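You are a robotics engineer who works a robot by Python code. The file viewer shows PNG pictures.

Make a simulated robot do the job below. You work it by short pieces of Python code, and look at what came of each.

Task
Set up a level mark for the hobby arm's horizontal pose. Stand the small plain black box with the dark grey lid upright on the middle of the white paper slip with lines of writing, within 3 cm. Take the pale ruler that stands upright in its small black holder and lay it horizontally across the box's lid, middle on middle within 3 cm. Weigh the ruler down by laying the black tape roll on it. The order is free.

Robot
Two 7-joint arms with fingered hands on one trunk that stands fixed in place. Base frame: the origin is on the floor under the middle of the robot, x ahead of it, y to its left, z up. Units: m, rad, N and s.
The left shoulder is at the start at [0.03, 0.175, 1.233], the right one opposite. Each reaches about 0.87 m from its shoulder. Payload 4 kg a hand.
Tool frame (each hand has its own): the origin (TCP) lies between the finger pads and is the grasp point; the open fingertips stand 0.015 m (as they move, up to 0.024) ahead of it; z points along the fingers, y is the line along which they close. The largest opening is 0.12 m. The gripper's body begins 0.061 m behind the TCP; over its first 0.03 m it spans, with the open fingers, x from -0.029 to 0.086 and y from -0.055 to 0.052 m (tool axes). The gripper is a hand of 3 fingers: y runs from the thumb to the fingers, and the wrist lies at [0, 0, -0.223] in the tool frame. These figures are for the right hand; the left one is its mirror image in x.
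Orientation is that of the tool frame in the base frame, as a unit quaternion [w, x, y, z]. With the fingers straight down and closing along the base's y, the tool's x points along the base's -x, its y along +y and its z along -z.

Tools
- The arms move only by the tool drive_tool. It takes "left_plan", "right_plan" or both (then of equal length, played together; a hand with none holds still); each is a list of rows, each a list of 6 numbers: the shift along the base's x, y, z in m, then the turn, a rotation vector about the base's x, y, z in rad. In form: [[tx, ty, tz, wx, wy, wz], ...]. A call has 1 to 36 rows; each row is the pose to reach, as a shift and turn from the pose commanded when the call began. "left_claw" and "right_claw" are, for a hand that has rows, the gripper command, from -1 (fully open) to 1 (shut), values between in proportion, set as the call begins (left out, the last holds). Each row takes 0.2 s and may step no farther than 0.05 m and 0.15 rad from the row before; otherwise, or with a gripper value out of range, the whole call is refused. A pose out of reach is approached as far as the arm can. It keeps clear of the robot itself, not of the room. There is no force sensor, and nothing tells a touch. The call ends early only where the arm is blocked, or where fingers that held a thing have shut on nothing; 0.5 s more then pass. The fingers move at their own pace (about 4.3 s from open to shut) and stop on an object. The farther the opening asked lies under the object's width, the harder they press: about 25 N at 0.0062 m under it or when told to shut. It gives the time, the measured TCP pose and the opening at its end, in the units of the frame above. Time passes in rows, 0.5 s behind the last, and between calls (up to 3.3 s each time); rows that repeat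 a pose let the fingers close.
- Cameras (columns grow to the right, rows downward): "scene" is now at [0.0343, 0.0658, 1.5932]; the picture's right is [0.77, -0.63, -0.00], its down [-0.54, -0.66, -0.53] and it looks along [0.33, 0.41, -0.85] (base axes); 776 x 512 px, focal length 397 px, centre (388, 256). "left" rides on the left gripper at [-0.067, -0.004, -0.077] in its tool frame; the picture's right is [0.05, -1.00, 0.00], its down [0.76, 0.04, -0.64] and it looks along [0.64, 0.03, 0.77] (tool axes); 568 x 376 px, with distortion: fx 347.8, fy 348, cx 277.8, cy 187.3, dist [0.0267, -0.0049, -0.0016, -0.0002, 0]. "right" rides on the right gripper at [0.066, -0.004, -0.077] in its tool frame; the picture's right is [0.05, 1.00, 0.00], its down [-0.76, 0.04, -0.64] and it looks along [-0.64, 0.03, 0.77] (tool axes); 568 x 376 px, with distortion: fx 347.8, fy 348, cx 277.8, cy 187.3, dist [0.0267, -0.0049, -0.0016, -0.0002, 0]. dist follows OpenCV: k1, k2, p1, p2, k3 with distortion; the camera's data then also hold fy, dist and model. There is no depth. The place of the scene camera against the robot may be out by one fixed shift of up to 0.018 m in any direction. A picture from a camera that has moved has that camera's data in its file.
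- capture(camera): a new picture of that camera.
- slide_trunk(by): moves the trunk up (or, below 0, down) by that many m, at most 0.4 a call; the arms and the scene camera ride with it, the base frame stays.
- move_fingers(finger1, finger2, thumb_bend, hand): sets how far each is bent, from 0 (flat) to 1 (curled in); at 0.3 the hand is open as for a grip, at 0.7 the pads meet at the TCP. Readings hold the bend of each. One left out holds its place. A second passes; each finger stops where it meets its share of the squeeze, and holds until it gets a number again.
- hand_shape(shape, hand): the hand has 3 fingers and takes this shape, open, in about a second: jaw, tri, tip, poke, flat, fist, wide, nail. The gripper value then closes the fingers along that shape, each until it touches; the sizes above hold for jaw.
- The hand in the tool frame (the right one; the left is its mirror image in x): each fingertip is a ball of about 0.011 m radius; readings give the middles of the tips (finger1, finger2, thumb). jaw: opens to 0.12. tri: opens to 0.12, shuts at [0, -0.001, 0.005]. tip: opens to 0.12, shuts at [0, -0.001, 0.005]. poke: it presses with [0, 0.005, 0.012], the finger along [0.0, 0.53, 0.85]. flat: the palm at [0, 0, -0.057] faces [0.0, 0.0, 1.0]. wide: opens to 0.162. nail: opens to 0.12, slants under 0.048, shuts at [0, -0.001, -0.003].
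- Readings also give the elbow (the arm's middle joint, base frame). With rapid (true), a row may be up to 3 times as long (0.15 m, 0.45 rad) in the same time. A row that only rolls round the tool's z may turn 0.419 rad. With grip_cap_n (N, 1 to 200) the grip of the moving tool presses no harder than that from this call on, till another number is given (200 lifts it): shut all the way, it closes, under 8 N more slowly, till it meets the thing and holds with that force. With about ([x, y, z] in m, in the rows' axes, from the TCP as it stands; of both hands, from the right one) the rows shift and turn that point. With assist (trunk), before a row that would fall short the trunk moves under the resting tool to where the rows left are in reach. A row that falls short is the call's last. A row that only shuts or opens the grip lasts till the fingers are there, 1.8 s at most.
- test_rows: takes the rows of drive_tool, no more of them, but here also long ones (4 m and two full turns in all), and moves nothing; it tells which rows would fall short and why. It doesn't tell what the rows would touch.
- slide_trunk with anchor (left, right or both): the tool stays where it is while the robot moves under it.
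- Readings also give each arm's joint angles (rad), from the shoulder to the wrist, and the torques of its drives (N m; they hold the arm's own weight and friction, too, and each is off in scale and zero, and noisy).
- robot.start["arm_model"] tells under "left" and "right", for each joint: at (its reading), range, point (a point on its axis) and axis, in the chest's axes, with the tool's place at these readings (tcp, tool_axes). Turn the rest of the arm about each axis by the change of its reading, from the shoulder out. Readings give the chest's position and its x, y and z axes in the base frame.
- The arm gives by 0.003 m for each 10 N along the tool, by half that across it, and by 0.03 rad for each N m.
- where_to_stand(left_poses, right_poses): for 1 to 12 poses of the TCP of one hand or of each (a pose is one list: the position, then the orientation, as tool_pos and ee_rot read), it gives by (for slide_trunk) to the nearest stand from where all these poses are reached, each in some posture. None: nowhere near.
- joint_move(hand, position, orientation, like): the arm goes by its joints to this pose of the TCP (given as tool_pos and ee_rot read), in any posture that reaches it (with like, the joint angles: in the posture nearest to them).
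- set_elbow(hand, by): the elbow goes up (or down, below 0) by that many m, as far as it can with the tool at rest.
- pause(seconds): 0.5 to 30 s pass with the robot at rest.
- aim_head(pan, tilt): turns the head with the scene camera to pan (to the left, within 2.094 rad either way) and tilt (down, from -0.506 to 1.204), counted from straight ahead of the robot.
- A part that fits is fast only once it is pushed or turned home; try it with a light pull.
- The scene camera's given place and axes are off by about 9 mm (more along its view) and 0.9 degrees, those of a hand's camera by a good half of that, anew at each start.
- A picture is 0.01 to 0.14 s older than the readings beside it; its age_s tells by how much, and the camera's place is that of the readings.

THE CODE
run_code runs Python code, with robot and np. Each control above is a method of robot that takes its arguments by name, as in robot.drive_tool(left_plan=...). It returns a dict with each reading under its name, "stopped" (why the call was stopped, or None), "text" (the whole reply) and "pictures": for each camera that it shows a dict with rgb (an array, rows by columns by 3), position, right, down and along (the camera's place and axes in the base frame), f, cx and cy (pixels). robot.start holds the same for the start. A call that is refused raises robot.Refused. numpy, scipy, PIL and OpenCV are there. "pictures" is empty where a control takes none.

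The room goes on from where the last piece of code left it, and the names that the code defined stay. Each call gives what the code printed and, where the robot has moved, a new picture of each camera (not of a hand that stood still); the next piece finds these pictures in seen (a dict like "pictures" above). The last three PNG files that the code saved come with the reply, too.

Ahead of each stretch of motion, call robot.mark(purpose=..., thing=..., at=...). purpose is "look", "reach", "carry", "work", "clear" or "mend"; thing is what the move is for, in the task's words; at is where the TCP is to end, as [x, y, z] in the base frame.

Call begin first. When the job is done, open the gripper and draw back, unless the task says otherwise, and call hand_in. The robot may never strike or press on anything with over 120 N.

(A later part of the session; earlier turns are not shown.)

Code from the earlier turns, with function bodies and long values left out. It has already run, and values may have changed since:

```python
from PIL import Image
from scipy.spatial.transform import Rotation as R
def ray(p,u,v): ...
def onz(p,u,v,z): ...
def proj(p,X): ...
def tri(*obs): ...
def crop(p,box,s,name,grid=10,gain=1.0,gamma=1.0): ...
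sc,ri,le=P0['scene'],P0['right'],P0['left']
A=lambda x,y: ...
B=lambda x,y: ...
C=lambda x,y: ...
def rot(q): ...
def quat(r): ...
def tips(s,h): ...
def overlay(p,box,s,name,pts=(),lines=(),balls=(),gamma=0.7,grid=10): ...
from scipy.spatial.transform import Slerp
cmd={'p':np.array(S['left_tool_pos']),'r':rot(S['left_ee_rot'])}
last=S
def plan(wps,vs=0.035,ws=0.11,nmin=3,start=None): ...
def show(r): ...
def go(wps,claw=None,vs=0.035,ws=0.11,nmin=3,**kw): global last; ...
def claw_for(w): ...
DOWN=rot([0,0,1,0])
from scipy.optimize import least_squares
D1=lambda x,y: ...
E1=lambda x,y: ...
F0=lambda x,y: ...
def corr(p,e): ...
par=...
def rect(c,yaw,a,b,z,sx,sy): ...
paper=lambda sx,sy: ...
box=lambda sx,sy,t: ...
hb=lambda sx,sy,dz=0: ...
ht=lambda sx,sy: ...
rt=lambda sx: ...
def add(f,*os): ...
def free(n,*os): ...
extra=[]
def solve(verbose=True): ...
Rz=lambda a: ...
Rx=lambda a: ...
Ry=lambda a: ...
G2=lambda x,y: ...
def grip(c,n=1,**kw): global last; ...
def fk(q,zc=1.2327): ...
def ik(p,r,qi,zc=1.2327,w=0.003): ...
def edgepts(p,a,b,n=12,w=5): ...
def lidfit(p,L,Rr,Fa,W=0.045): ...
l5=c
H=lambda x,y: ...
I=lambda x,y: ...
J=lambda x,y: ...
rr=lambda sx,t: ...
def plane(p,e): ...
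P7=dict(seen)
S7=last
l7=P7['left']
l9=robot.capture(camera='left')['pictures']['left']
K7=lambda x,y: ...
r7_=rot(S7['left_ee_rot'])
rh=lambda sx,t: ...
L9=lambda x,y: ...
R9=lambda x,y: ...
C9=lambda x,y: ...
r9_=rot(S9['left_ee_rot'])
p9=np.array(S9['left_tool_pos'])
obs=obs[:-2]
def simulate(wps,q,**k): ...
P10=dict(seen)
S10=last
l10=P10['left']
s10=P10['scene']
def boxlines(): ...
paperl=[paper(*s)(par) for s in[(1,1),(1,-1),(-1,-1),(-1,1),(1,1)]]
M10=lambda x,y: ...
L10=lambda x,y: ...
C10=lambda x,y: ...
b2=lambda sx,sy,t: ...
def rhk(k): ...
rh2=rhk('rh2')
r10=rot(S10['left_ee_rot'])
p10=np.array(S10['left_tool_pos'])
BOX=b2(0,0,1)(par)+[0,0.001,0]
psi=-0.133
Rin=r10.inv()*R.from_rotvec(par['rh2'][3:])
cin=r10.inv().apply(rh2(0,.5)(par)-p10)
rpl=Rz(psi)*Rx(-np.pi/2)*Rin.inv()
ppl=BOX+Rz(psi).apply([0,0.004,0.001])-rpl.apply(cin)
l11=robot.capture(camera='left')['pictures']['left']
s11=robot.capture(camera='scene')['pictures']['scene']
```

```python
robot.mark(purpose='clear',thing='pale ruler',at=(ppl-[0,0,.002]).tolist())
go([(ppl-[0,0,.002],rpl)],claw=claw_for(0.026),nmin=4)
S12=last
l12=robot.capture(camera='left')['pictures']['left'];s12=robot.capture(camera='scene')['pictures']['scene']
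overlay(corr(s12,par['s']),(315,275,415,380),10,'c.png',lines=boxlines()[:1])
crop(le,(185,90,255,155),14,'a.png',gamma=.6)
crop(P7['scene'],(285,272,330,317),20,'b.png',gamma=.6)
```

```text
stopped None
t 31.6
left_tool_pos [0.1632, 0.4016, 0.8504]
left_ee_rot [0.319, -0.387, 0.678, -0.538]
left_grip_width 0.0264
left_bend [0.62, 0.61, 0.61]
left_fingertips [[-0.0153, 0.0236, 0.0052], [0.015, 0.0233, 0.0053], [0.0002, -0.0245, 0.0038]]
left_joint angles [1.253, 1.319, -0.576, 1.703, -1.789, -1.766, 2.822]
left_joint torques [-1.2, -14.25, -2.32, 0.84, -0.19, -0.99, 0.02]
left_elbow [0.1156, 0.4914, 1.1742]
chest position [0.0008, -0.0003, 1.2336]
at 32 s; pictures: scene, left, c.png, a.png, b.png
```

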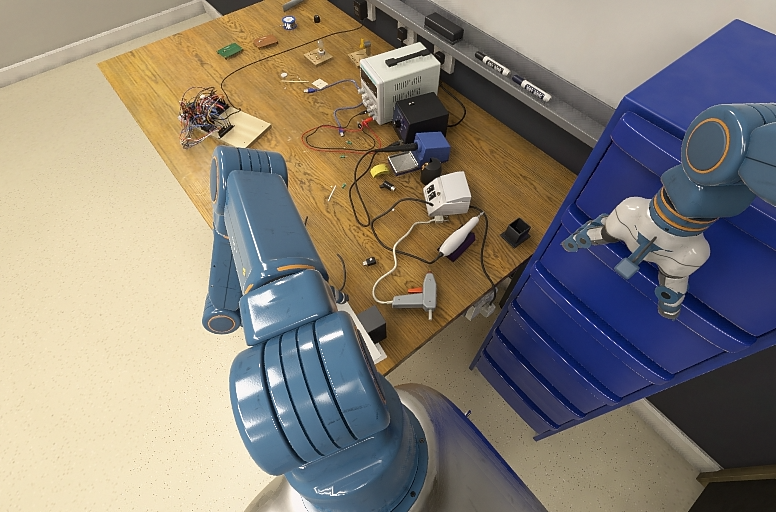

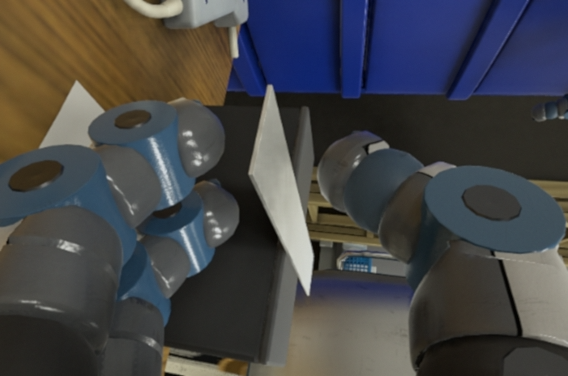

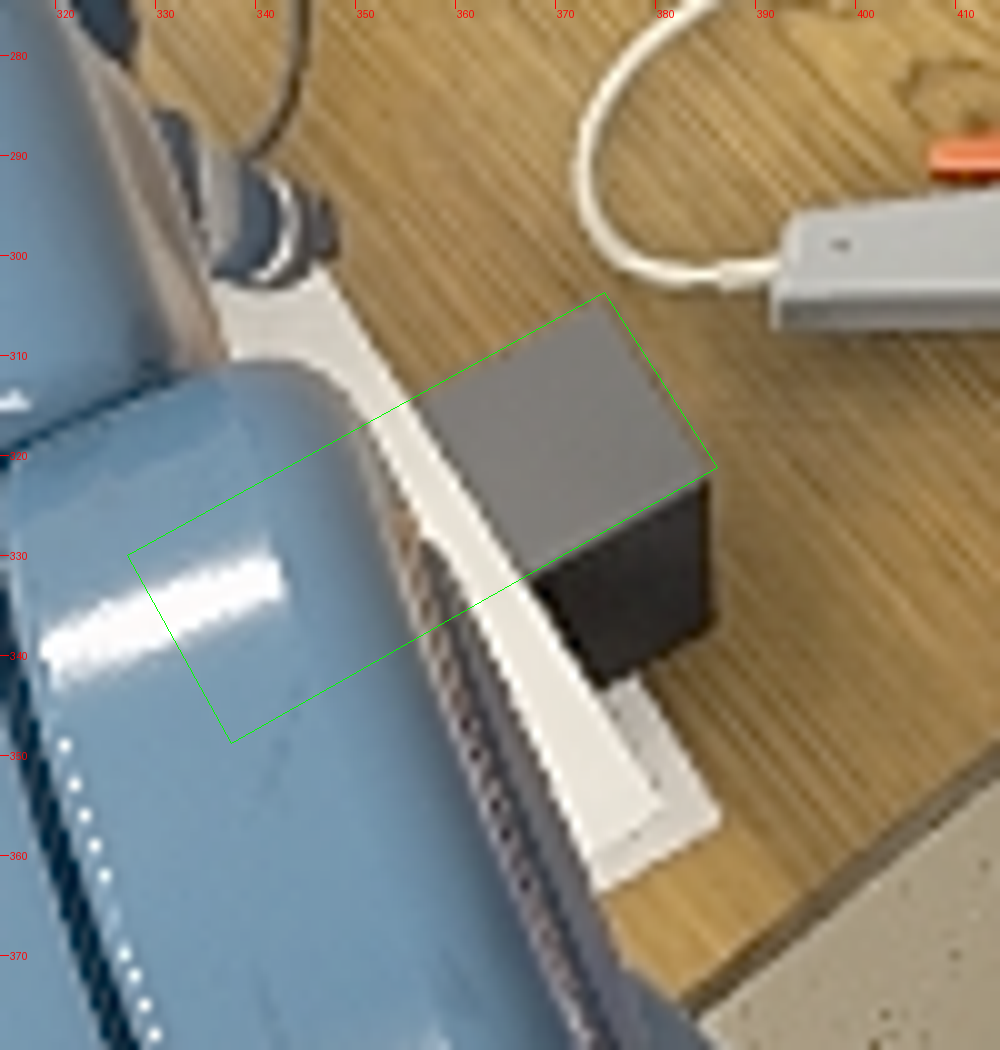

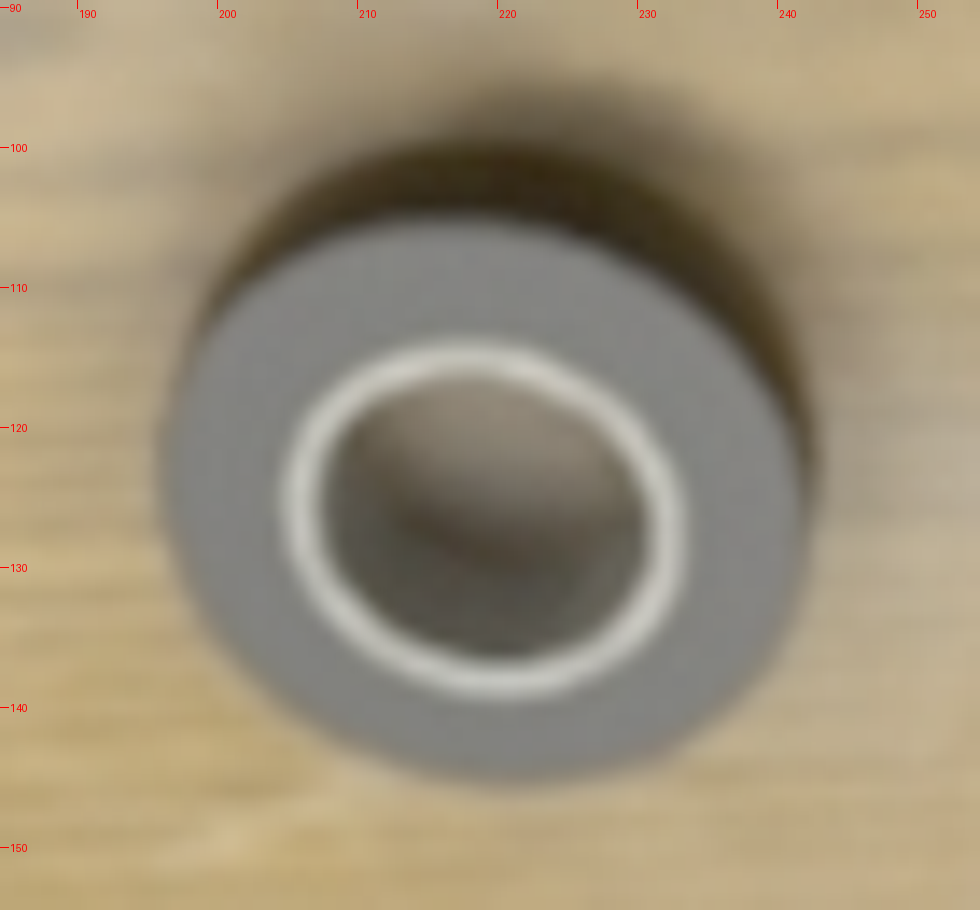

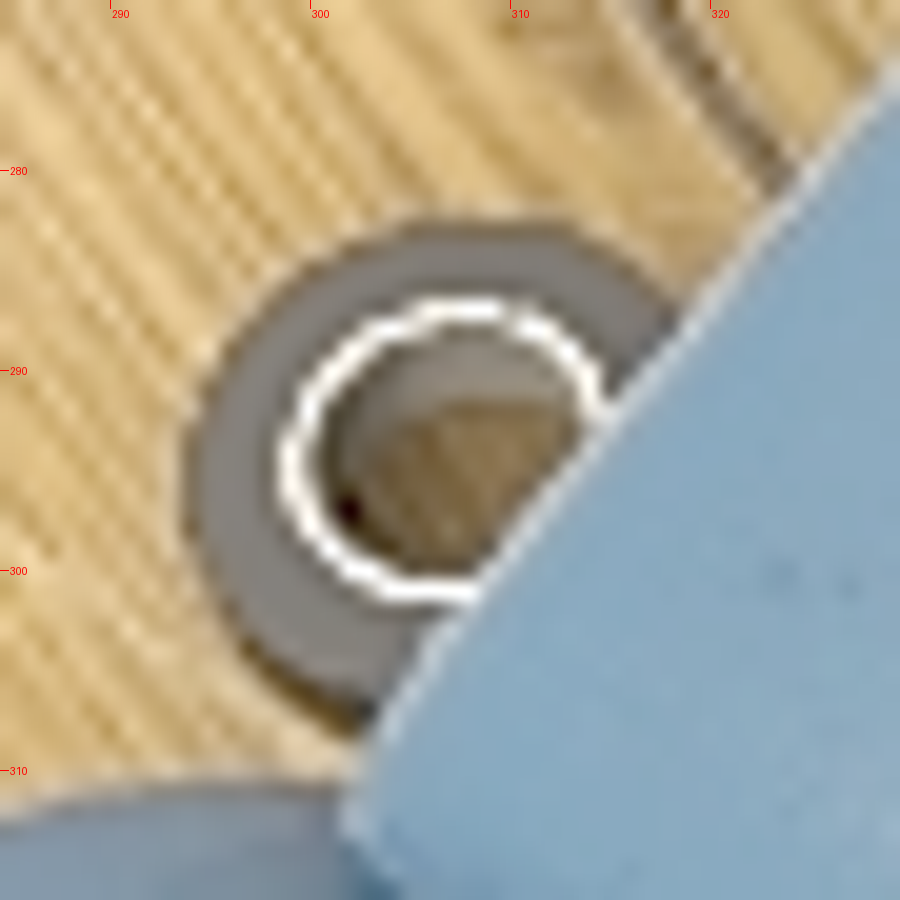

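```python
lec=corr(le,par['l']);s7=corr(P7['scene'],par['s'])
print(tri((lec,218.9,126.3),(s7,306.85,294)))
T=lambda x,y:(lec,185+x/14-.5,90+y/14-.5)
for z in(.777,.78):
    print(z,onz(lec,218.9,126.3,z),onz(s7,306.85,294,z),np.linalg.norm(onz(*T(155,480),z)-onz(*T(806,520),z)), onz(*T(455,218),z),onz(*T(475,138),.761))
l12['cam']='l';l12c=corr(l12,par['l']);s12c=corr(s12,par['s'])
cs=[(-1,0,251,173),(1,0,270.5,84.5),(-1,1,308,295),(1,1,313,256)]
def f(x):
    g=lambda sx,t:x[:3]+Rz(x[3]).apply([sx*.0127,(0.5-t)*.1656,0])
    return np.r_[np.concatenate([proj(l12c,g(sx,t))[0]-[u,v] for sx,t,u,v in cs]),2*(proj(s12c,g(1,1))[0]-[315+66.5-.5,275+80.5-.5])]
o=least_squares(f,[.163,.34,.852,-.13],x_scale=.01);print('ruler',o.x,o.fun.round(1));RUL=o.x.copy()
TAPE=onz(lec,218.9,126.3,.78)
rt_=Rz(np.radians(72))*DOWN
p0=cmd['p'].copy();sl=Slerp([0,1],R.concatenate([rpl,rt_]))
wB=[(p0+[-.045,.035,0],rpl),([.112,.475,.86],sl(.35)),([TAPE[0],TAPE[1],.825],rt_)]
print(robot.test_rows(left_plan=plan(wB+[([TAPE[0],TAPE[1],.778],rt_)],vs=.02)[0])['text'])
rows=plan(wB,vs=.02)[0];q=np.array(S12['left_joint angles'])
rp_=np.array([RUL[:3]+Rz(RUL[3]).apply([a,b_,0]) for a in(-.0127,0,.0127) for b_ in np.linspace(-.083,.083,34)])
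bp_=np.array([BOX+Rz(psi).apply([a,.0225,-z]) for a in np.linspace(-.055,.055,12) for z in np.linspace(0,.089,10)])
for i,w in enumerate(rows):
    p=cmd['p']+w[:3];r=R.from_rotvec(w[3:])*cmd['r'];q,e=ik(p,r,q);op=min(.085,.026+.028*.2*(i+2.5))/2+.011
    tp=p+r.apply([[-.015,op,.005],[.015,op,.005],[0,-op,.003],[.015,op+.015,-.03],[0,-op-.015,-.03],[.04,0,-.092]])
    print(i,p.round(3),q.round(2),'ruler gap',(np.linalg.norm(tp[:,None]-rp_,axis=2).min()-.013).round(3),'box gap',(np.linalg.norm(tp[:,None]-bp_,axis=2).min()-.013).round(3),'low',(tp[:,2].min()-.014).round(3))
```

```text
(array([0.1315, 0.4997, 0.7769]), [0.0002, 0.0002])
0.777 [0.1317 0.4995 0.777 ] [0.1314 0.4998 0.777 ] 0.062127019919040745 [0.1628 0.4965 0.777 ] [0.1629 0.4966 0.761 ]
0.78 [0.1335 0.4988 0.78  ] [0.1311 0.4982 0.78  ] 0.06167524798550685 [0.1643 0.4959 0.78  ] [0.1629 0.4966 0.761 ]
ruler [ 0.1591  0.343   0.8516 -0.107 ] [ 0.1  0.4  0.2 -0.4 -0.3  0.1 -0.5  0.3  0.6 -0.2]
left hand would fall short: row 12, 13, 14, 15, 16, 17, 18, 19 (row 12: joint 7 at its end (1 is at the shoulder); short by 0.008 m and 0.14 rad; another posture of the arm reaches the last pose; with assist the robot looks for a place from which the rows are in reach)
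left fingertips at the last pose, as now bent (base frame): [[0.115, 0.52, 0.773], [0.106, 0.492, 0.773], [0.156, 0.491, 0.775]]
0 [0.158 0.406 0.849] [ 1.26  1.32 -0.58  1.69 -1.79 -1.77  2.83] ruler gap 0.014 box gap 0.02 low 0.797
1 [0.145 0.414 0.849] [ 1.29  1.33 -0.59  1.65 -1.81 -1.79  2.84] ruler gap 0.017 box gap 0.026 low 0.794
2 [0.128 0.426 0.849] [ 1.33  1.34 -0.61  1.6  -1.83 -1.82  2.86] ruler gap 0.024 box gap 0.036 low 0.791
3 [0.12  0.436 0.849] [ 1.35  1.34 -0.62  1.55 -1.84 -1.84  2.89] ruler gap 0.031 box gap 0.046 low 0.789
4 [0.117 0.447 0.851] [ 1.31  1.29 -0.66  1.61 -1.81 -1.78  2.91] ruler gap 0.034 box gap 0.059 low 0.792
5 [0.115 0.456 0.854] [ 1.27  1.24 -0.7   1.67 -1.78 -1.71  2.92] ruler gap 0.038 box gap 0.071 low 0.797
6 [0.113 0.465 0.857] [ 1.22  1.19 -0.74  1.73 -1.75 -1.63  2.94] ruler gap 0.042 box gap 0.083 low 0.799
7 [0.112 0.472 0.86 ] [ 1.17  1.14 -0.79  1.79 -1.72 -1.56  2.96] ruler gap 0.045 box gap 0.093 low 0.802
8 [0.112 0.477 0.86 ] [ 1.11  1.1  -0.82  1.85 -1.69 -1.47  2.98] ruler gap 0.045 box gap 0.096 low 0.803
9 [0.113 0.481 0.859] [ 0.97  1.15 -0.96  1.91 -1.58 -1.49  2.98] ruler gap 0.043 box gap 0.098 low 0.805
10 [0.114 0.485 0.857] [ 0.95  1.08 -0.93  1.98 -1.57 -1.33  2.98] ruler gap 0.041 box gap 0.099 low 0.807
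11 [0.115 0.489 0.854] [ 0.95  0.98 -0.84  2.03 -1.57 -1.12  2.98] ruler gap 0.039 box gap 0.101 low 0.809
12 [0.118 0.492 0.85 ] [ 1.    0.88 -0.7   2.07 -1.57 -0.87  2.98] ruler gap 0.038 box gap 0.102 low 0.81
13 [0.121 0.495 0.846] [ 1.1   0.78 -0.49  2.1  -1.57 -0.59  2.98] ruler gap 0.039 box gap 0.104 low 0.81
14 [0.124 0.497 0.84 ] [ 1.25  0.73 -0.23  2.11 -1.56 -0.29  2.98] ruler gap 0.041 box gap 0.107 low 0.81
15 [0.129 0.498 0.833] [ 1.36  0.73 -0.    2.09 -1.55 -0.03  2.98] ruler gap 0.044 box gap 0.109 low 0.808
16 [0.132 0.499 0.828] [ 1.15  0.75 -0.2   2.08 -1.36 -0.07  2.92] ruler gap 0.043 box gap 0.105 low 0.807
17 [0.133 0.499 0.825] [ 1.05  0.78 -0.29  2.08 -1.28 -0.09  2.89] ruler gap 0.044 box gap 0.102 low 0.806
at 32 s; pictures: scene
```

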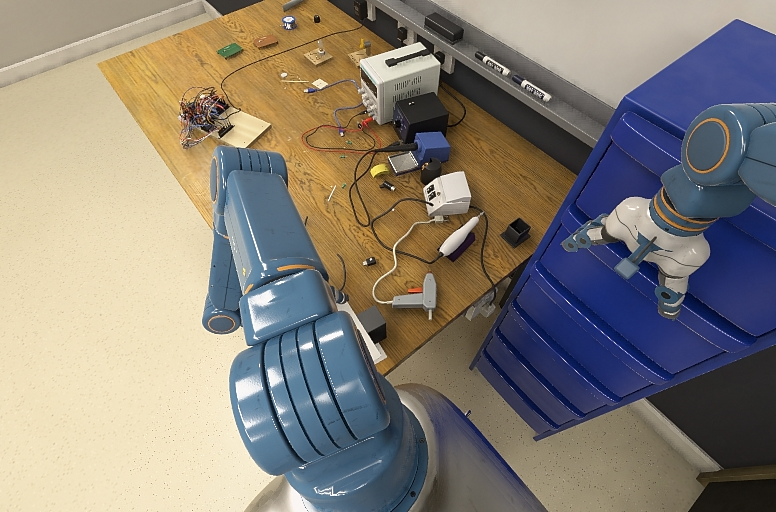

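```python
TAPE=np.array([.1318,.4995,.777])
for yaw in (60,52,45,35):
    rt_=Rz(np.radians(yaw))*DOWN;sl=Slerp([0,1],R.concatenate([rpl,rt_]))
    wB=[(p0+[-.045,.035,0.002],sl(.06)),([.108,.478,.86],sl(.4)),([TAPE[0],TAPE[1],.825],rt_)]
    print(yaw,robot.test_rows(left_plan=plan(wB+[([TAPE[0],TAPE[1],.778],rt_)],vs=.02)[0])['text'])
    print('  then',robot.test_rows(left_plan=plan(wB+[([TAPE[0],TAPE[1],.778],rt_),([.159,.34,.778],rt_),([.159,.34,.75],rt_)],vs=.03)[0])['text'][:150])
```

```text
60 every row is in reach
left fingertips at the last pose, as now bent (base frame): [[0.118, 0.524, 0.773], [0.103, 0.498, 0.773], [0.152, 0.487, 0.775]]
  then every row is in reach
left fingertips at the last pose, as now bent (base frame): [[0.145, 0.365, 0.745], [0.13, 0.339, 0.745], [0.18, 0.328, 0.747]]
52 every row is in reach
left fingertips at the last pose, as now bent (base frame): [[0.122, 0.526, 0.773], [0.103, 0.502, 0.773], [0.15, 0.484, 0.775]]
  then every row is in reach
left fingertips at the last pose, as now bent (base frame): [[0.149, 0.366, 0.745], [0.131, 0.342, 0.745], [0.178, 0.325, 0.747]
45 every row is in reach
left fingertips at the last pose, as now bent (base frame): [[0.125, 0.527, 0.773], [0.104, 0.505, 0.773], [0.148, 0.482, 0.775]]
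  then every row is in reach
left fingertips at the last pose, as now bent (base frame): [[0.152, 0.367, 0.745], [0.131, 0.346, 0.745], [0.176, 0.323, 0.747]
35 every row is in reach
left fingertips at the last pose, as now bent (base frame): [[0.13, 0.527, 0.773], [0.105, 0.51, 0.773], [0.145, 0.479, 0.775]]
  then every row is in reach
left fingertips at the last pose, as now bent (base frame): [[0.157, 0.368, 0.745], [0.132, 0.35, 0.745], [0.172, 0.32, 0.747]]
at 32 s; pictures: scene
```

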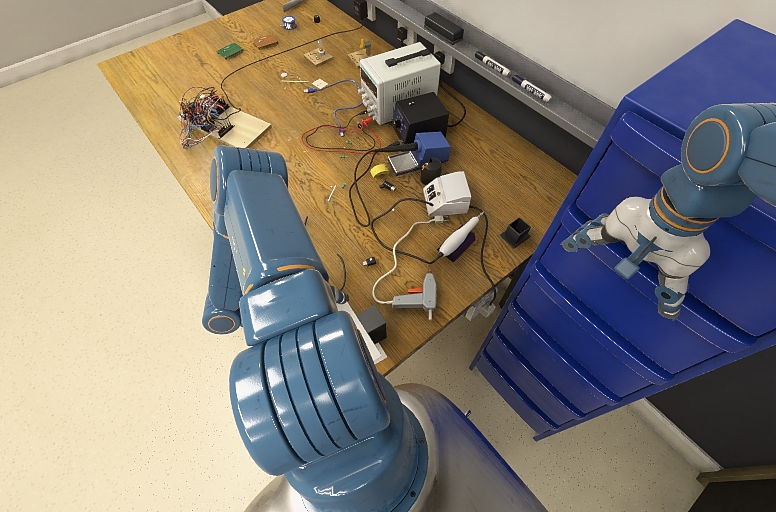

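```python
rt_=Rz(np.radians(56))*DOWN;sl=Slerp([0,1],R.concatenate([rpl,rt_]))
wB=[(p0+[-.045,.035,0.005],sl(.06)),([.108,.48,.865],sl(.4)),([TAPE[0],TAPE[1],.815],rt_)]
t_=robot.test_rows(left_plan=plan(wB,vs=.02)[0])['text'];print(t_)
if t_.startswith('every'):
    robot.mark(purpose='reach',thing='black tape roll',at=[TAPE[0],TAPE[1],.815])
    go(wB,vs=.02,claw=claw_for(0.085))
```

```text
every row is in reach
left fingertips at the last pose, as now bent (base frame): [[0.12, 0.525, 0.81], [0.103, 0.5, 0.81], [0.151, 0.486, 0.812]]
stopped None
t 35.6
left_tool_pos [0.13, 0.4998, 0.8157]
left_ee_rot [0.001, -0.472, 0.882, 0.002]
left_grip_width 0.0855
left_bend [0.42, 0.42, 0.42]
left_fingertips [[-0.0154, 0.0525, 0.0039], [0.0151, 0.0531, 0.0051], [0.0003, -0.0549, 0.003]]
left_joint angles [0.531, 1.141, -0.983, 2.063, -1.319, -0.675, 2.99]
left_joint torques [-2.9, -13.19, -4.92, 0.51, 0.14, 0.03, -0.02]
left_elbow [0.282, 0.3893, 1.2821]
chest position [0.0008, -0.0003, 1.2335]
at 36 s; pictures: scene, left
```

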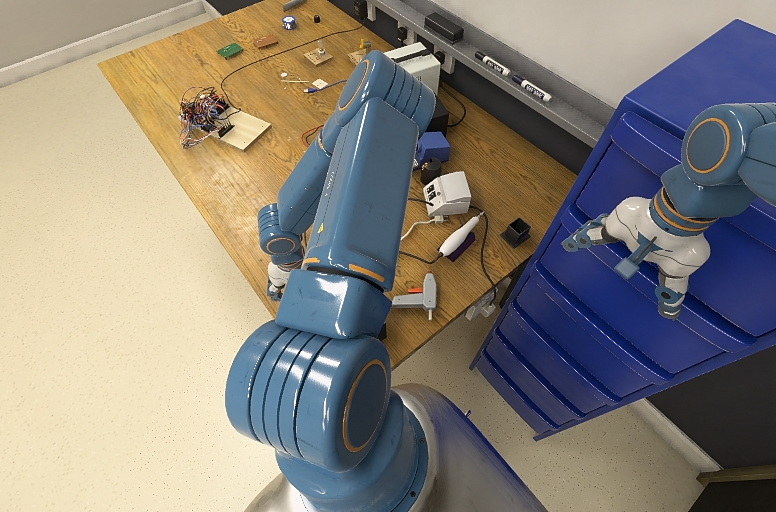

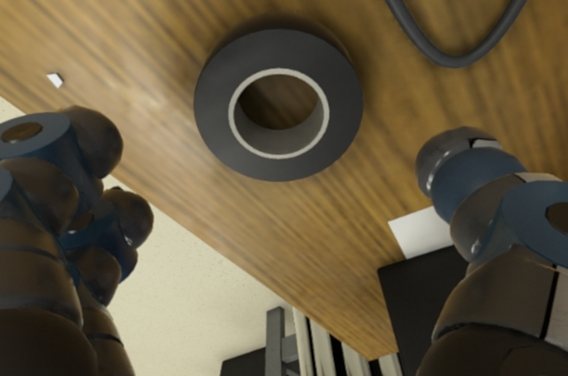

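```python
P13=dict(seen);S13=last;l13=P13['left'];l13['cam']='l';l13c=corr(l13,par['l'])
circ=lambda c,r,z:[[c[0]+r*np.cos(t),c[1]+r*np.sin(t),z] for t in np.linspace(0,6.284,60)]
def fitc(p,px,z):
    X=np.array([onz(p,u,v,z) for u,v in px])[:,:2]
    o=least_squares(lambda x:np.linalg.norm(X-x[:2],axis=1)-x[2],[*X.mean(0),.03]);return o.x
px=[(193.5,105),(364,105),(279,181.5),(279,28),(218,157),(341,156)]
for z in(.776,.778,.78): print(z,fitc(l13c,px,z))
cc=fitc(l13c,px,.778)
overlay(l13c,(170,0,470,290),4,'a.png',lines=[circ(cc,cc[2],.778),circ(cc,cc[2],.761),circ(cc,.0165,.778),circ(cc,.0165,.761),[paper(*s)(par) for s in[(1,1),(1,-1),(-1,-1),(-1,1),(1,1)]]]+boxlines()[1:2],grid=20,gamma=.55)
```

```text
0.776 [0.1331 0.4973 0.0317]
0.778 [0.1338 0.4982 0.0311]
0.78 [0.1344 0.4991 0.0306]
at 36 s; pictures: a.png
```

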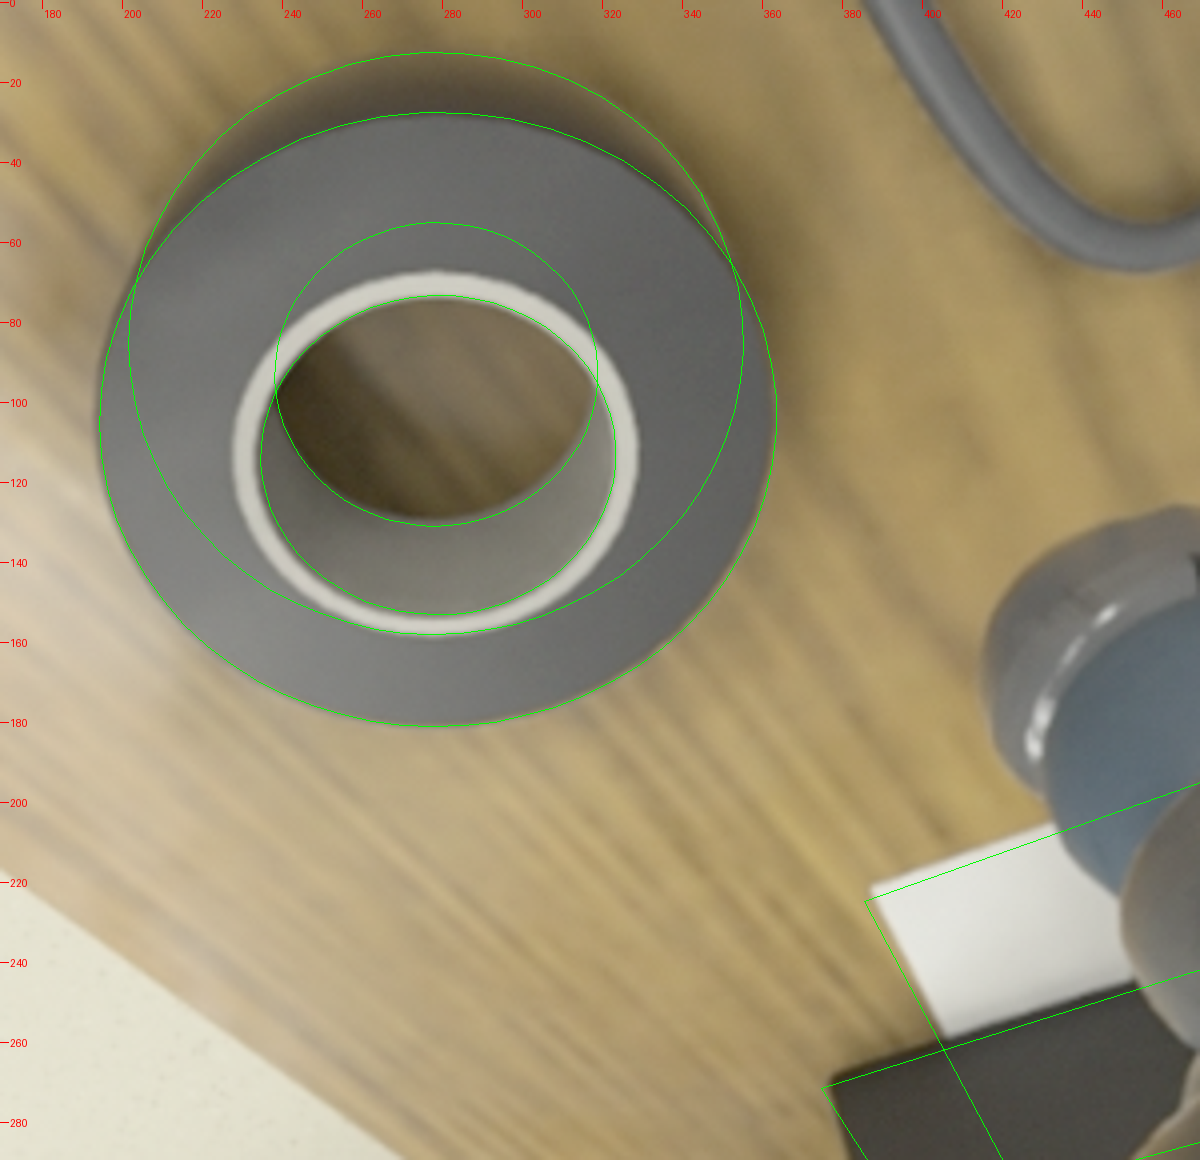

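```python
pt=np.array([.1340,.4987,.7775])
t_=robot.test_rows(left_plan=plan([(pt,rt_)],nmin=6)[0])['text'];print(t_)
assert t_.startswith('every')
robot.mark(purpose='reach',thing='black tape roll',at=pt.tolist())
go([(pt,rt_)],nmin=6)
l14=robot.capture(camera='left')['pictures']['left'];S14=last
if not last['stopped']:
    grip(1.0,grip_cap_n=15)
Image.fromarray(l14['rgb']).save('a.png')
```

```text
every row is in reach
left fingertips at the last pose, as now bent (base frame): [[0.097, 0.541, 0.773], [0.081, 0.516, 0.773], [0.179, 0.468, 0.775]]
stopped None
t 37.3
left_tool_pos [0.1325, 0.4996, 0.7764]
left_ee_rot [0.001, -0.472, 0.882, 0.002]
left_grip_width 0.0852
left_bend [0.42, 0.42, 0.42]
left_fingertips [[-0.0154, 0.0525, 0.0039], [0.0151, 0.0531, 0.0051], [0.0003, -0.0549, 0.003]]
left_joint angles [0.642, 1.155, -0.834, 1.984, -1.264, -0.567, 2.92]
left_joint torques [-3.36, -14.0, -4.2, 0.65, -0.02, 0.07, -0.03]
left_elbow [0.2689, 0.4104, 1.2597]
chest position [-0.0009, -0.0003, 1.2308]
stopped None
t 39.4
left_tool_pos [0.1339, 0.4993, 0.7779]
left_ee_rot [0.001, -0.471, 0.882, 0.001]
left_grip_width 0.0535
left_bend [0.52, 0.53, 0.52]
left_fingertips [[-0.0163, 0.0392, 0.0044], [0.016, 0.0356, 0.0046], [0.0003, -0.0376, 0.0035]]
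left_joint angles [0.641, 1.154, -0.836, 1.988, -1.264, -0.569, 2.918]
left_joint torques [-3.19, -14.05, -4.49, 0.64, 0.07, 0.02, 0.0]
left_elbow [0.2674, 0.4103, 1.266]
chest position [-0.0009, -0.0001, 1.2307]
at 39 s; pictures: scene, left, a.png
```

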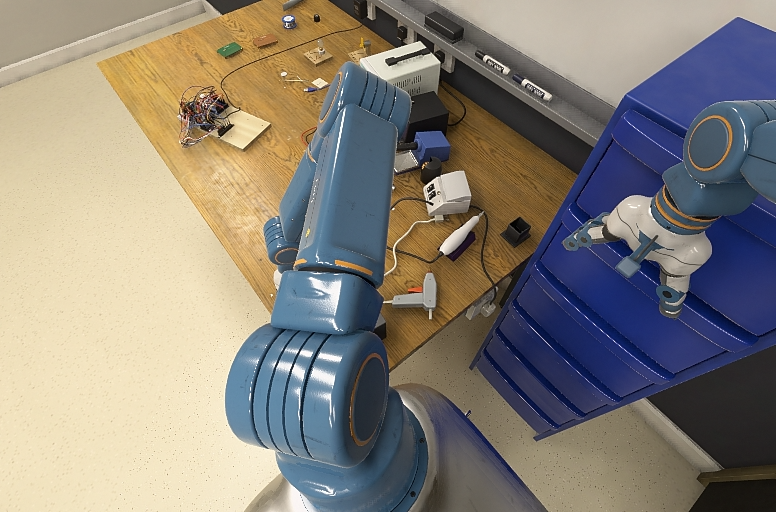

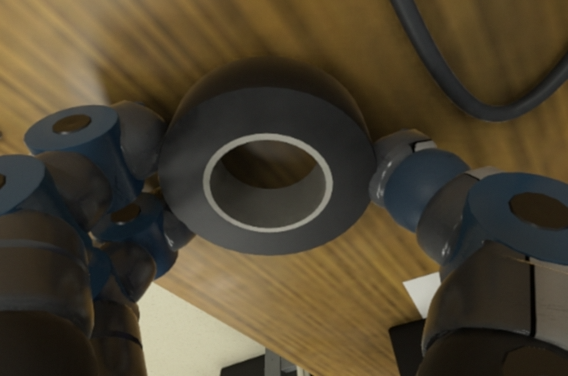

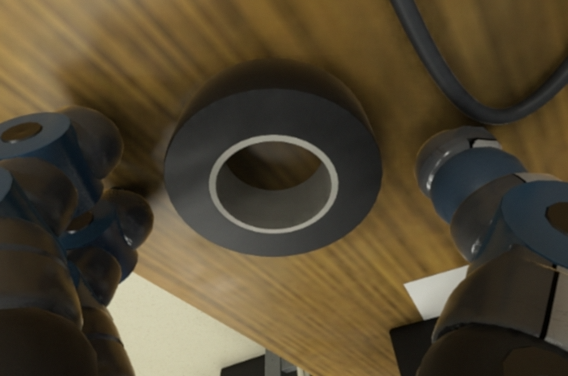

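```python
l15=seen['left'];S15=last
robot.mark(purpose='carry',thing='black tape roll',at=[0.159,0.339,0.871])
last=robot.slide_trunk(by=0.118);show(last)
cmd['p']=cmd['p']+[0,0,0.118]
```

```text
stopped None
t 41.4
left_tool_pos [0.1348, 0.4988, 0.8959]
left_ee_rot [0.001, -0.471, 0.882, 0.001]
left_grip_width 0.0527
left_bend [0.52, 0.53, 0.52]
left_fingertips [[-0.0152, 0.0375, 0.0056], [0.016, 0.0356, 0.0046], [0.0003, -0.0376, 0.0035]]
left_joint angles [0.646, 1.159, -0.827, 1.979, -1.258, -0.565, 2.915]
left_joint torques [-3.62, -14.65, -4.73, 0.99, -0.02, 0.03, 0.0]
left_elbow [0.2649, 0.4122, 1.3847]
chest position [0.0004, 0.0003, 1.3516]
at 41 s; pictures: scene, right, left
```

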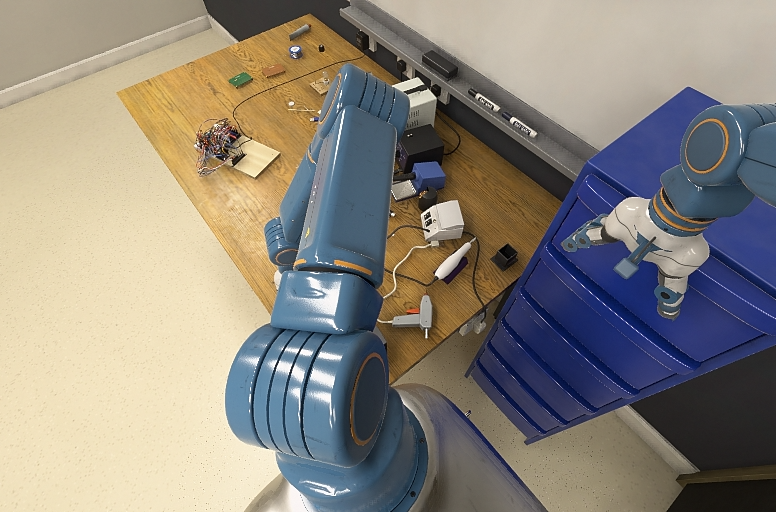

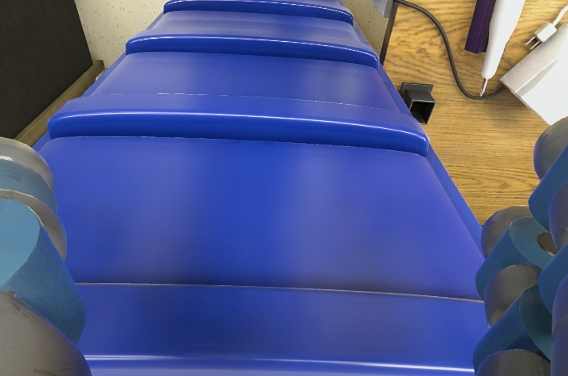

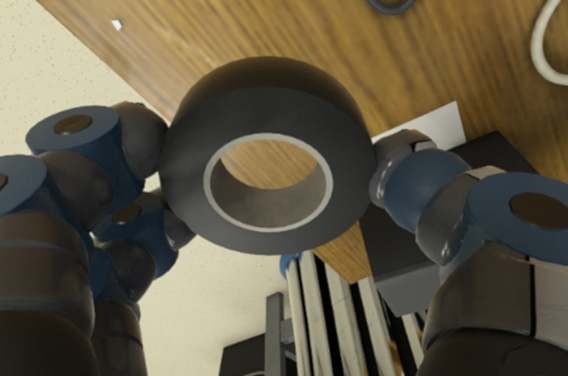

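```python
l15['cam']='l';print(fitc(corr(l15,par['l']),[(159,172),(376,170),(268,255),(266,87)],.7795))
ptp=np.array([.1595,.3385,.8697])
wC=[([.152,.37,.893],rt_),(ptp+[0,0,.011],rt_)]
t_=robot.test_rows(left_plan=plan(wC+[(ptp,rt_),(ptp+[0,0,.08],rt_)],vs=.025)[0])['text'];print(t_)
assert t_.startswith('every')
robot.mark(purpose='carry',thing='black tape roll',at=ptp.tolist())
go(wC,vs=.025)
l16=robot.capture(camera='left')['pictures']['left'];S16=last
rul_l=lambda x:[x[:3]+Rz(x[3]).apply([a*.0127,b_*.0828,0]) for a,b_ in[(1,1),(1,-1),(-1,-1),(-1,1),(1,1)]]
overlay(corr(l16,par['l']),(0,0,568,376),2,'a.png',lines=[rul_l(RUL)]+boxlines()[:1],grid=50)
```

```text
[0.132  0.4979 0.031 ]
every row is in reach
left fingertips at the last pose, as now bent (base frame): [[0.135, 0.372, 0.944], [0.119, 0.346, 0.944], [0.19, 0.318, 0.946]]
stopped None
t 43.4
left_tool_pos [0.1594, 0.3397, 0.8815]
left_ee_rot [0.001, -0.472, 0.882, 0.001]
left_grip_width 0.0527
left_bend [0.52, 0.53, 0.52]
left_fingertips [[-0.0152, 0.0375, 0.0056], [0.016, 0.0356, 0.0046], [0.0003, -0.0376, 0.0035]]
left_joint angles [0.349, 1.309, -0.682, 2.318, -0.564, -0.689, 2.545]
left_joint torques [-4.05, -12.52, -2.86, 2.96, 0.07, -0.02, -0.05]
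left_elbow [0.3313, 0.3208, 1.3622]
chest position [0.0003, -0.0, 1.3514]
at 43 s; pictures: scene, left, a.png
```

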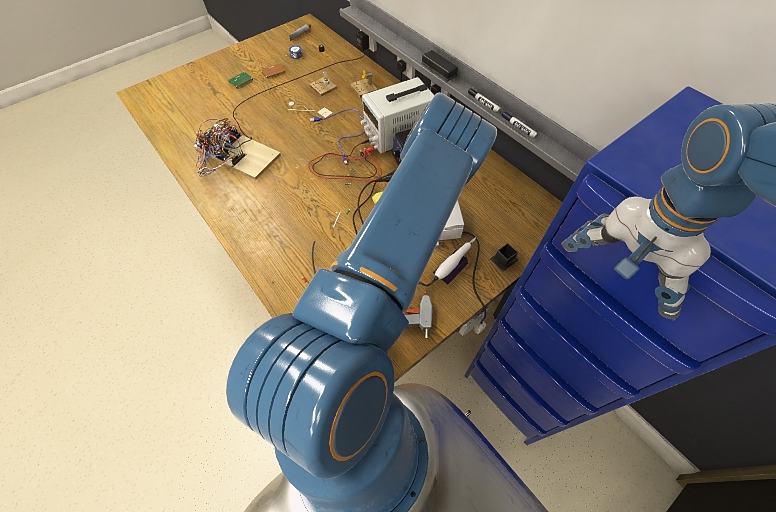

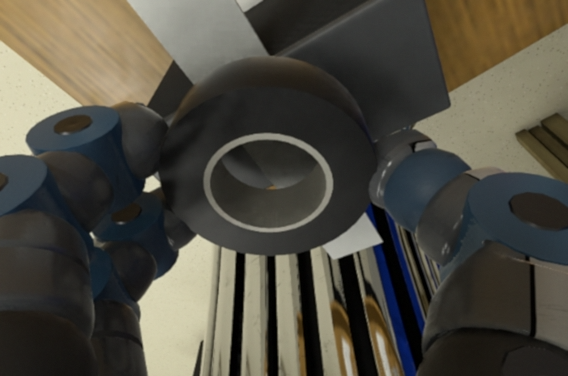

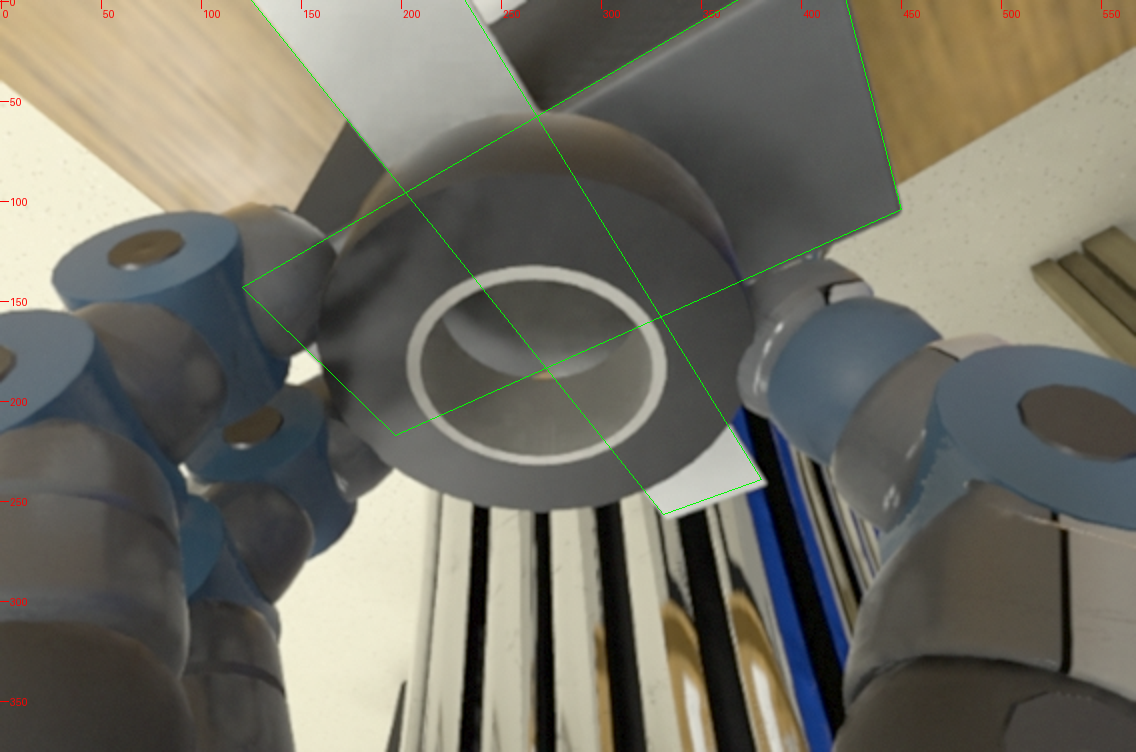

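```python
ptp=np.array([.1612,.340,.8695])
robot.mark(purpose='carry',thing='black tape roll',at=ptp.tolist())
go([(ptp,rt_)],nmin=4)
l17=robot.capture(camera='left')['pictures']['left'];S17=last
l17c=corr(l17,par['l']);print(fitc(l17c,[(159,172),(376,170),(268,255),(266,87)],.8715))
overlay(l17c,(0,0,568,376),2,'a.png',lines=[rul_l(RUL)]+boxlines()[:1],grid=50)
```

```text
stopped None
t 44.5
left_tool_pos [0.1603, 0.3412, 0.87]
left_ee_rot [0.001, -0.472, 0.882, 0.001]
left_grip_width 0.0529
left_bend [0.52, 0.53, 0.52]
left_fingertips [[-0.0152, 0.0375, 0.0056], [0.016, 0.0356, 0.0046], [0.0003, -0.0376, 0.0035]]
left_joint angles [0.367, 1.335, -0.668, 2.281, -0.553, -0.684, 2.543]
left_joint torques [-4.0, -12.03, -2.71, 3.09, 0.12, 0.01, -0.01]
left_elbow [0.3285, 0.325, 1.3509]
chest position [0.0002, 0.0001, 1.3514]
[0.1605 0.3413 0.0309]
at 45 s; pictures: scene, left, a.png
```

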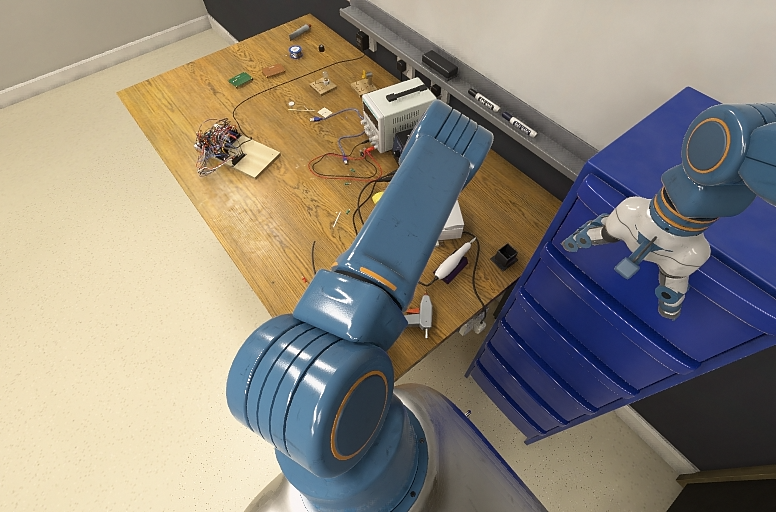

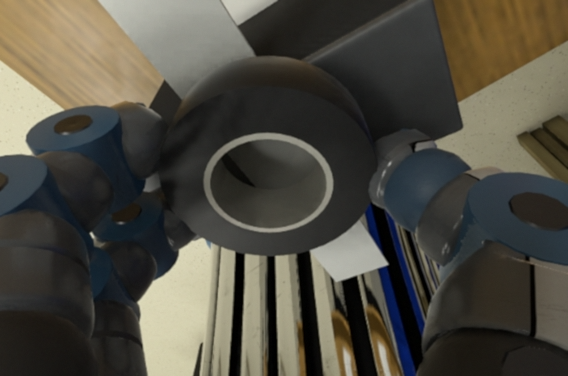

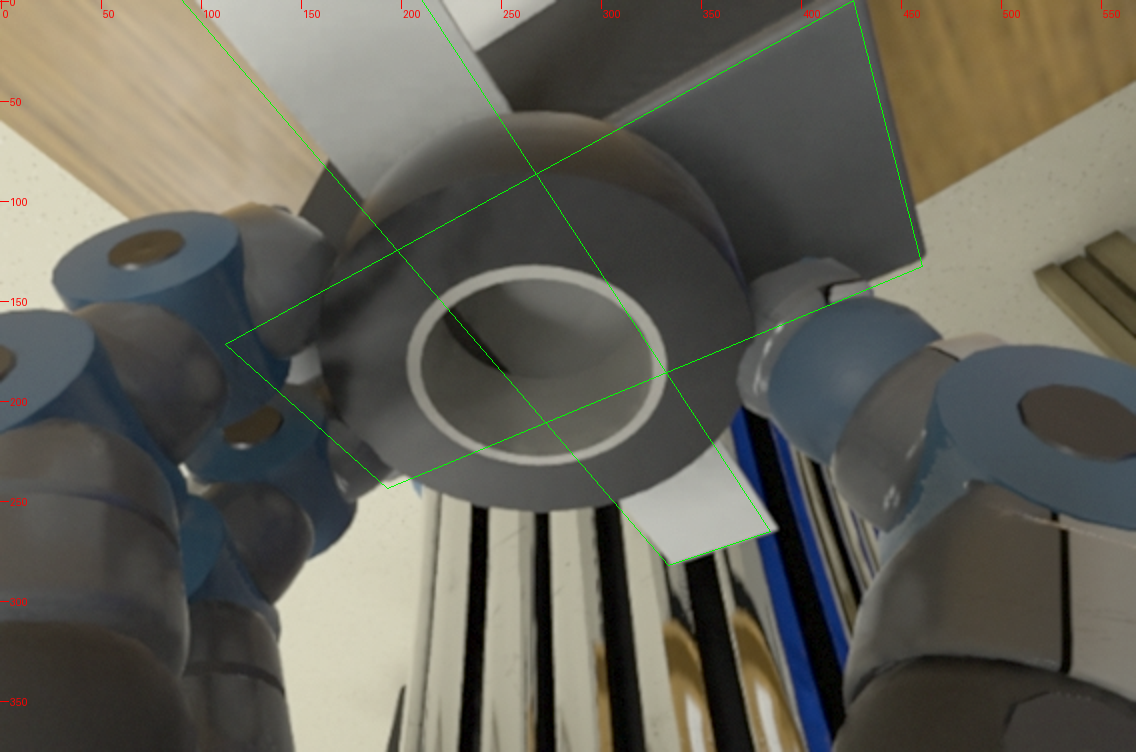

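```python
pe=[.215,.42,.99]
robot.mark(purpose='clear',thing='black tape roll',at=pe)
grip(claw_for(0.082))
wD=[(ptp+[0.002,0.003,.04],rt_),(pe,rt_)]
t_=robot.test_rows(left_plan=plan(wD,vs=.025)[0])['text'];print(t_)
assert t_.startswith('every') and last['left_grip_width']>0.072
go(wD,vs=.025,claw=-1)
```

```text
stopped None
t 45.9
left_tool_pos [0.1601, 0.3412, 0.8703]
left_ee_rot [0.001, -0.471, 0.882, 0.001]
left_grip_width 0.0817
left_bend [0.43, 0.43, 0.43]
left_fingertips [[-0.016, 0.0512, 0.005], [0.015, 0.0512, 0.0053], [-0.0002, -0.0525, 0.0026]]
left_joint angles [0.367, 1.335, -0.668, 2.281, -0.553, -0.684, 2.543]
left_joint torques [-4.01, -12.11, -2.58, 3.01, 0.07, 0.03, -0.01]
left_elbow [0.3285, 0.325, 1.3509]
chest position [0.0002, 0.0001, 1.3514]
every row is in reach
left fingertips at the last pose, as now bent (base frame): [[0.18, 0.462, 0.985], [0.163, 0.436, 0.985], [0.258, 0.391, 0.987]]
stopped None
t 48.4
left_tool_pos [0.2105, 0.4193, 0.9881]
left_ee_rot [0.001, -0.472, 0.882, 0.001]
left_grip_width 0.1186
left_bend [0.3, 0.3, 0.3]
left_fingertips [[-0.0161, 0.0699, 0.0044], [0.0155, 0.0696, 0.004], [0.0005, -0.0722, 0.0029]]
left_joint angles [0.567, 0.71, -0.485, 2.278, -0.92, -0.119, 2.58]
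left_joint torques [-3.73, -12.45, -1.18, 0.25, 0.08, -0.04, -0.01]
left_elbow [0.2243, 0.3905, 1.5195]
chest position [0.0001, 0.0002, 1.3514]
at 48 s; pictures: scene, left
```

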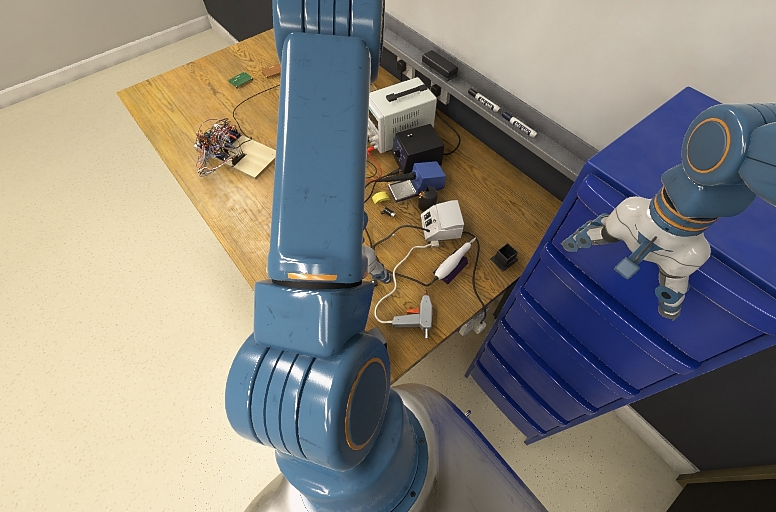

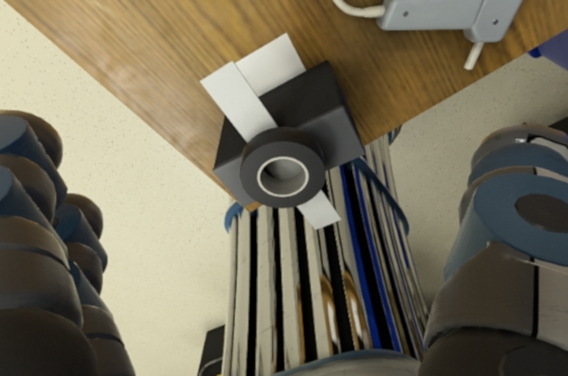

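```python
lf=corr(robot.capture(camera='left')['pictures']['left'],par['l'])
rc=np.array([onz(lf,*q,.852) for q in[(200,81),(232,61),(340,220),(316,229)]]);print('ruler corners',rc,'middle',rc.mean(0))
tc=fitc(lf,[(239.5,171),(326,171),(284,208),(281,141)],.8715);print('tape',tc)
print('paper corner',onz(lf,287,33,.7608),paper(1,1)(par),'paper middle',par['paper'][:2],'box middle',BOX)
overlay(lf,(170,10,400,250),5,'a.png',lines=[rul_l(RUL),boxlines()[0],circ(tc,tc[2],.8715),[paper(*s)(par) for s in[(1,1),(1,-1),(-1,-1),(-1,1),(1,1)]]],grid=20)
```

```text
ruler corners [[0.1566 0.4234 0.852 ]
 [0.1816 0.4206 0.852 ]
 [0.1628 0.2575 0.852 ]
 [0.1395 0.2607 0.852 ]] middle [0.1601 0.3406 0.852 ]
tape [0.1606 0.3404 0.0311]
paper corner [0.2043 0.3895 0.7608] [0.2034 0.3913 0.7608] paper middle [0.1609 0.3367] box middle [0.1619 0.3372 0.8508]
at 48 s; pictures: a.png
```

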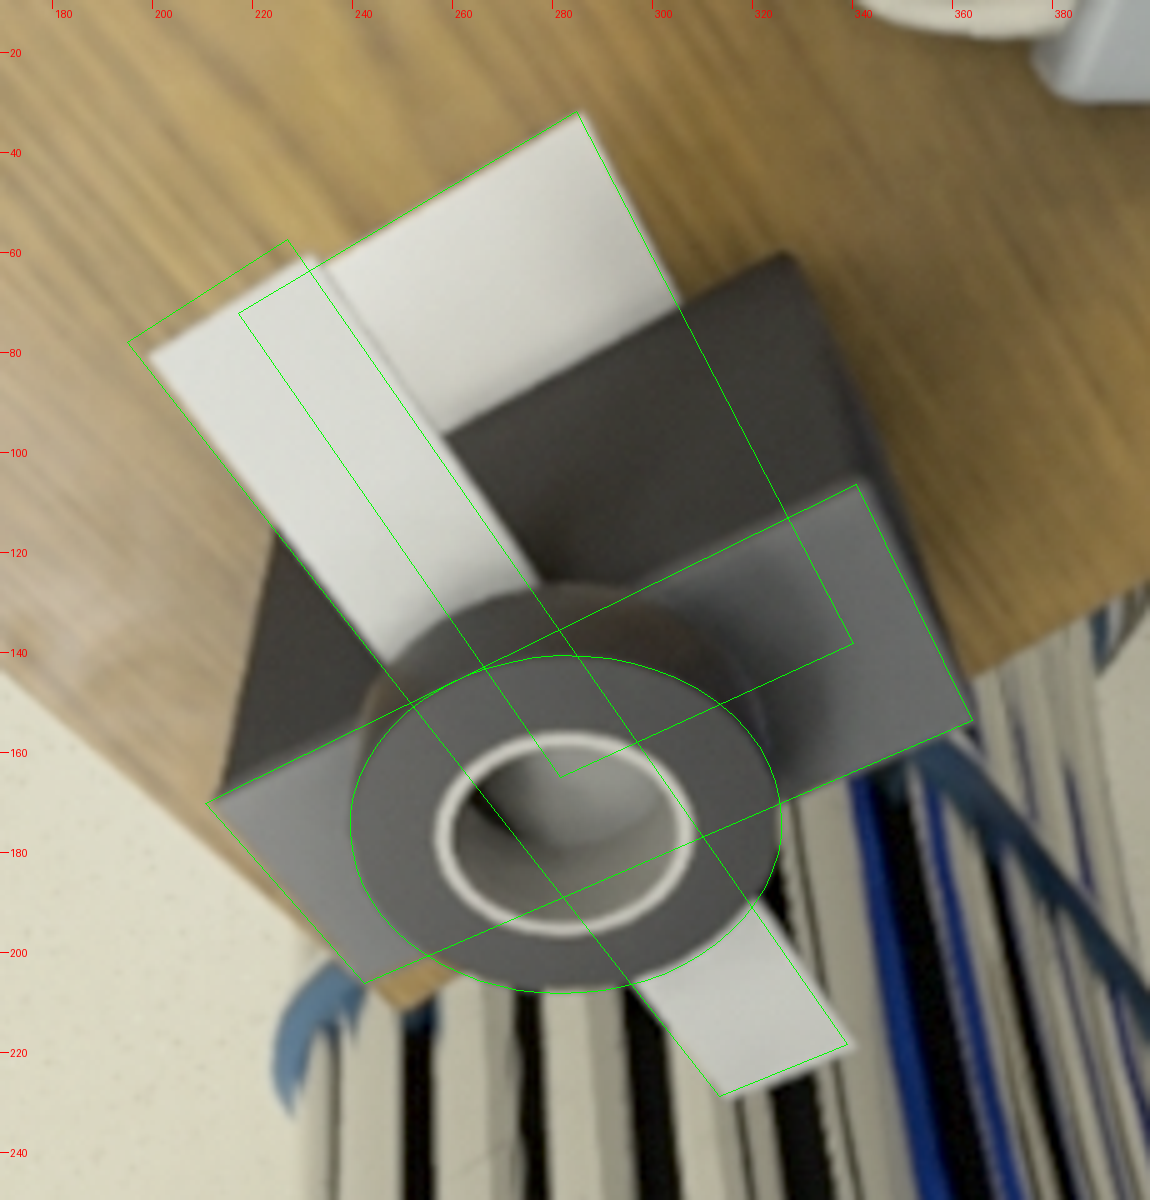

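Request:
hand_in()

```text
Handed in.
```

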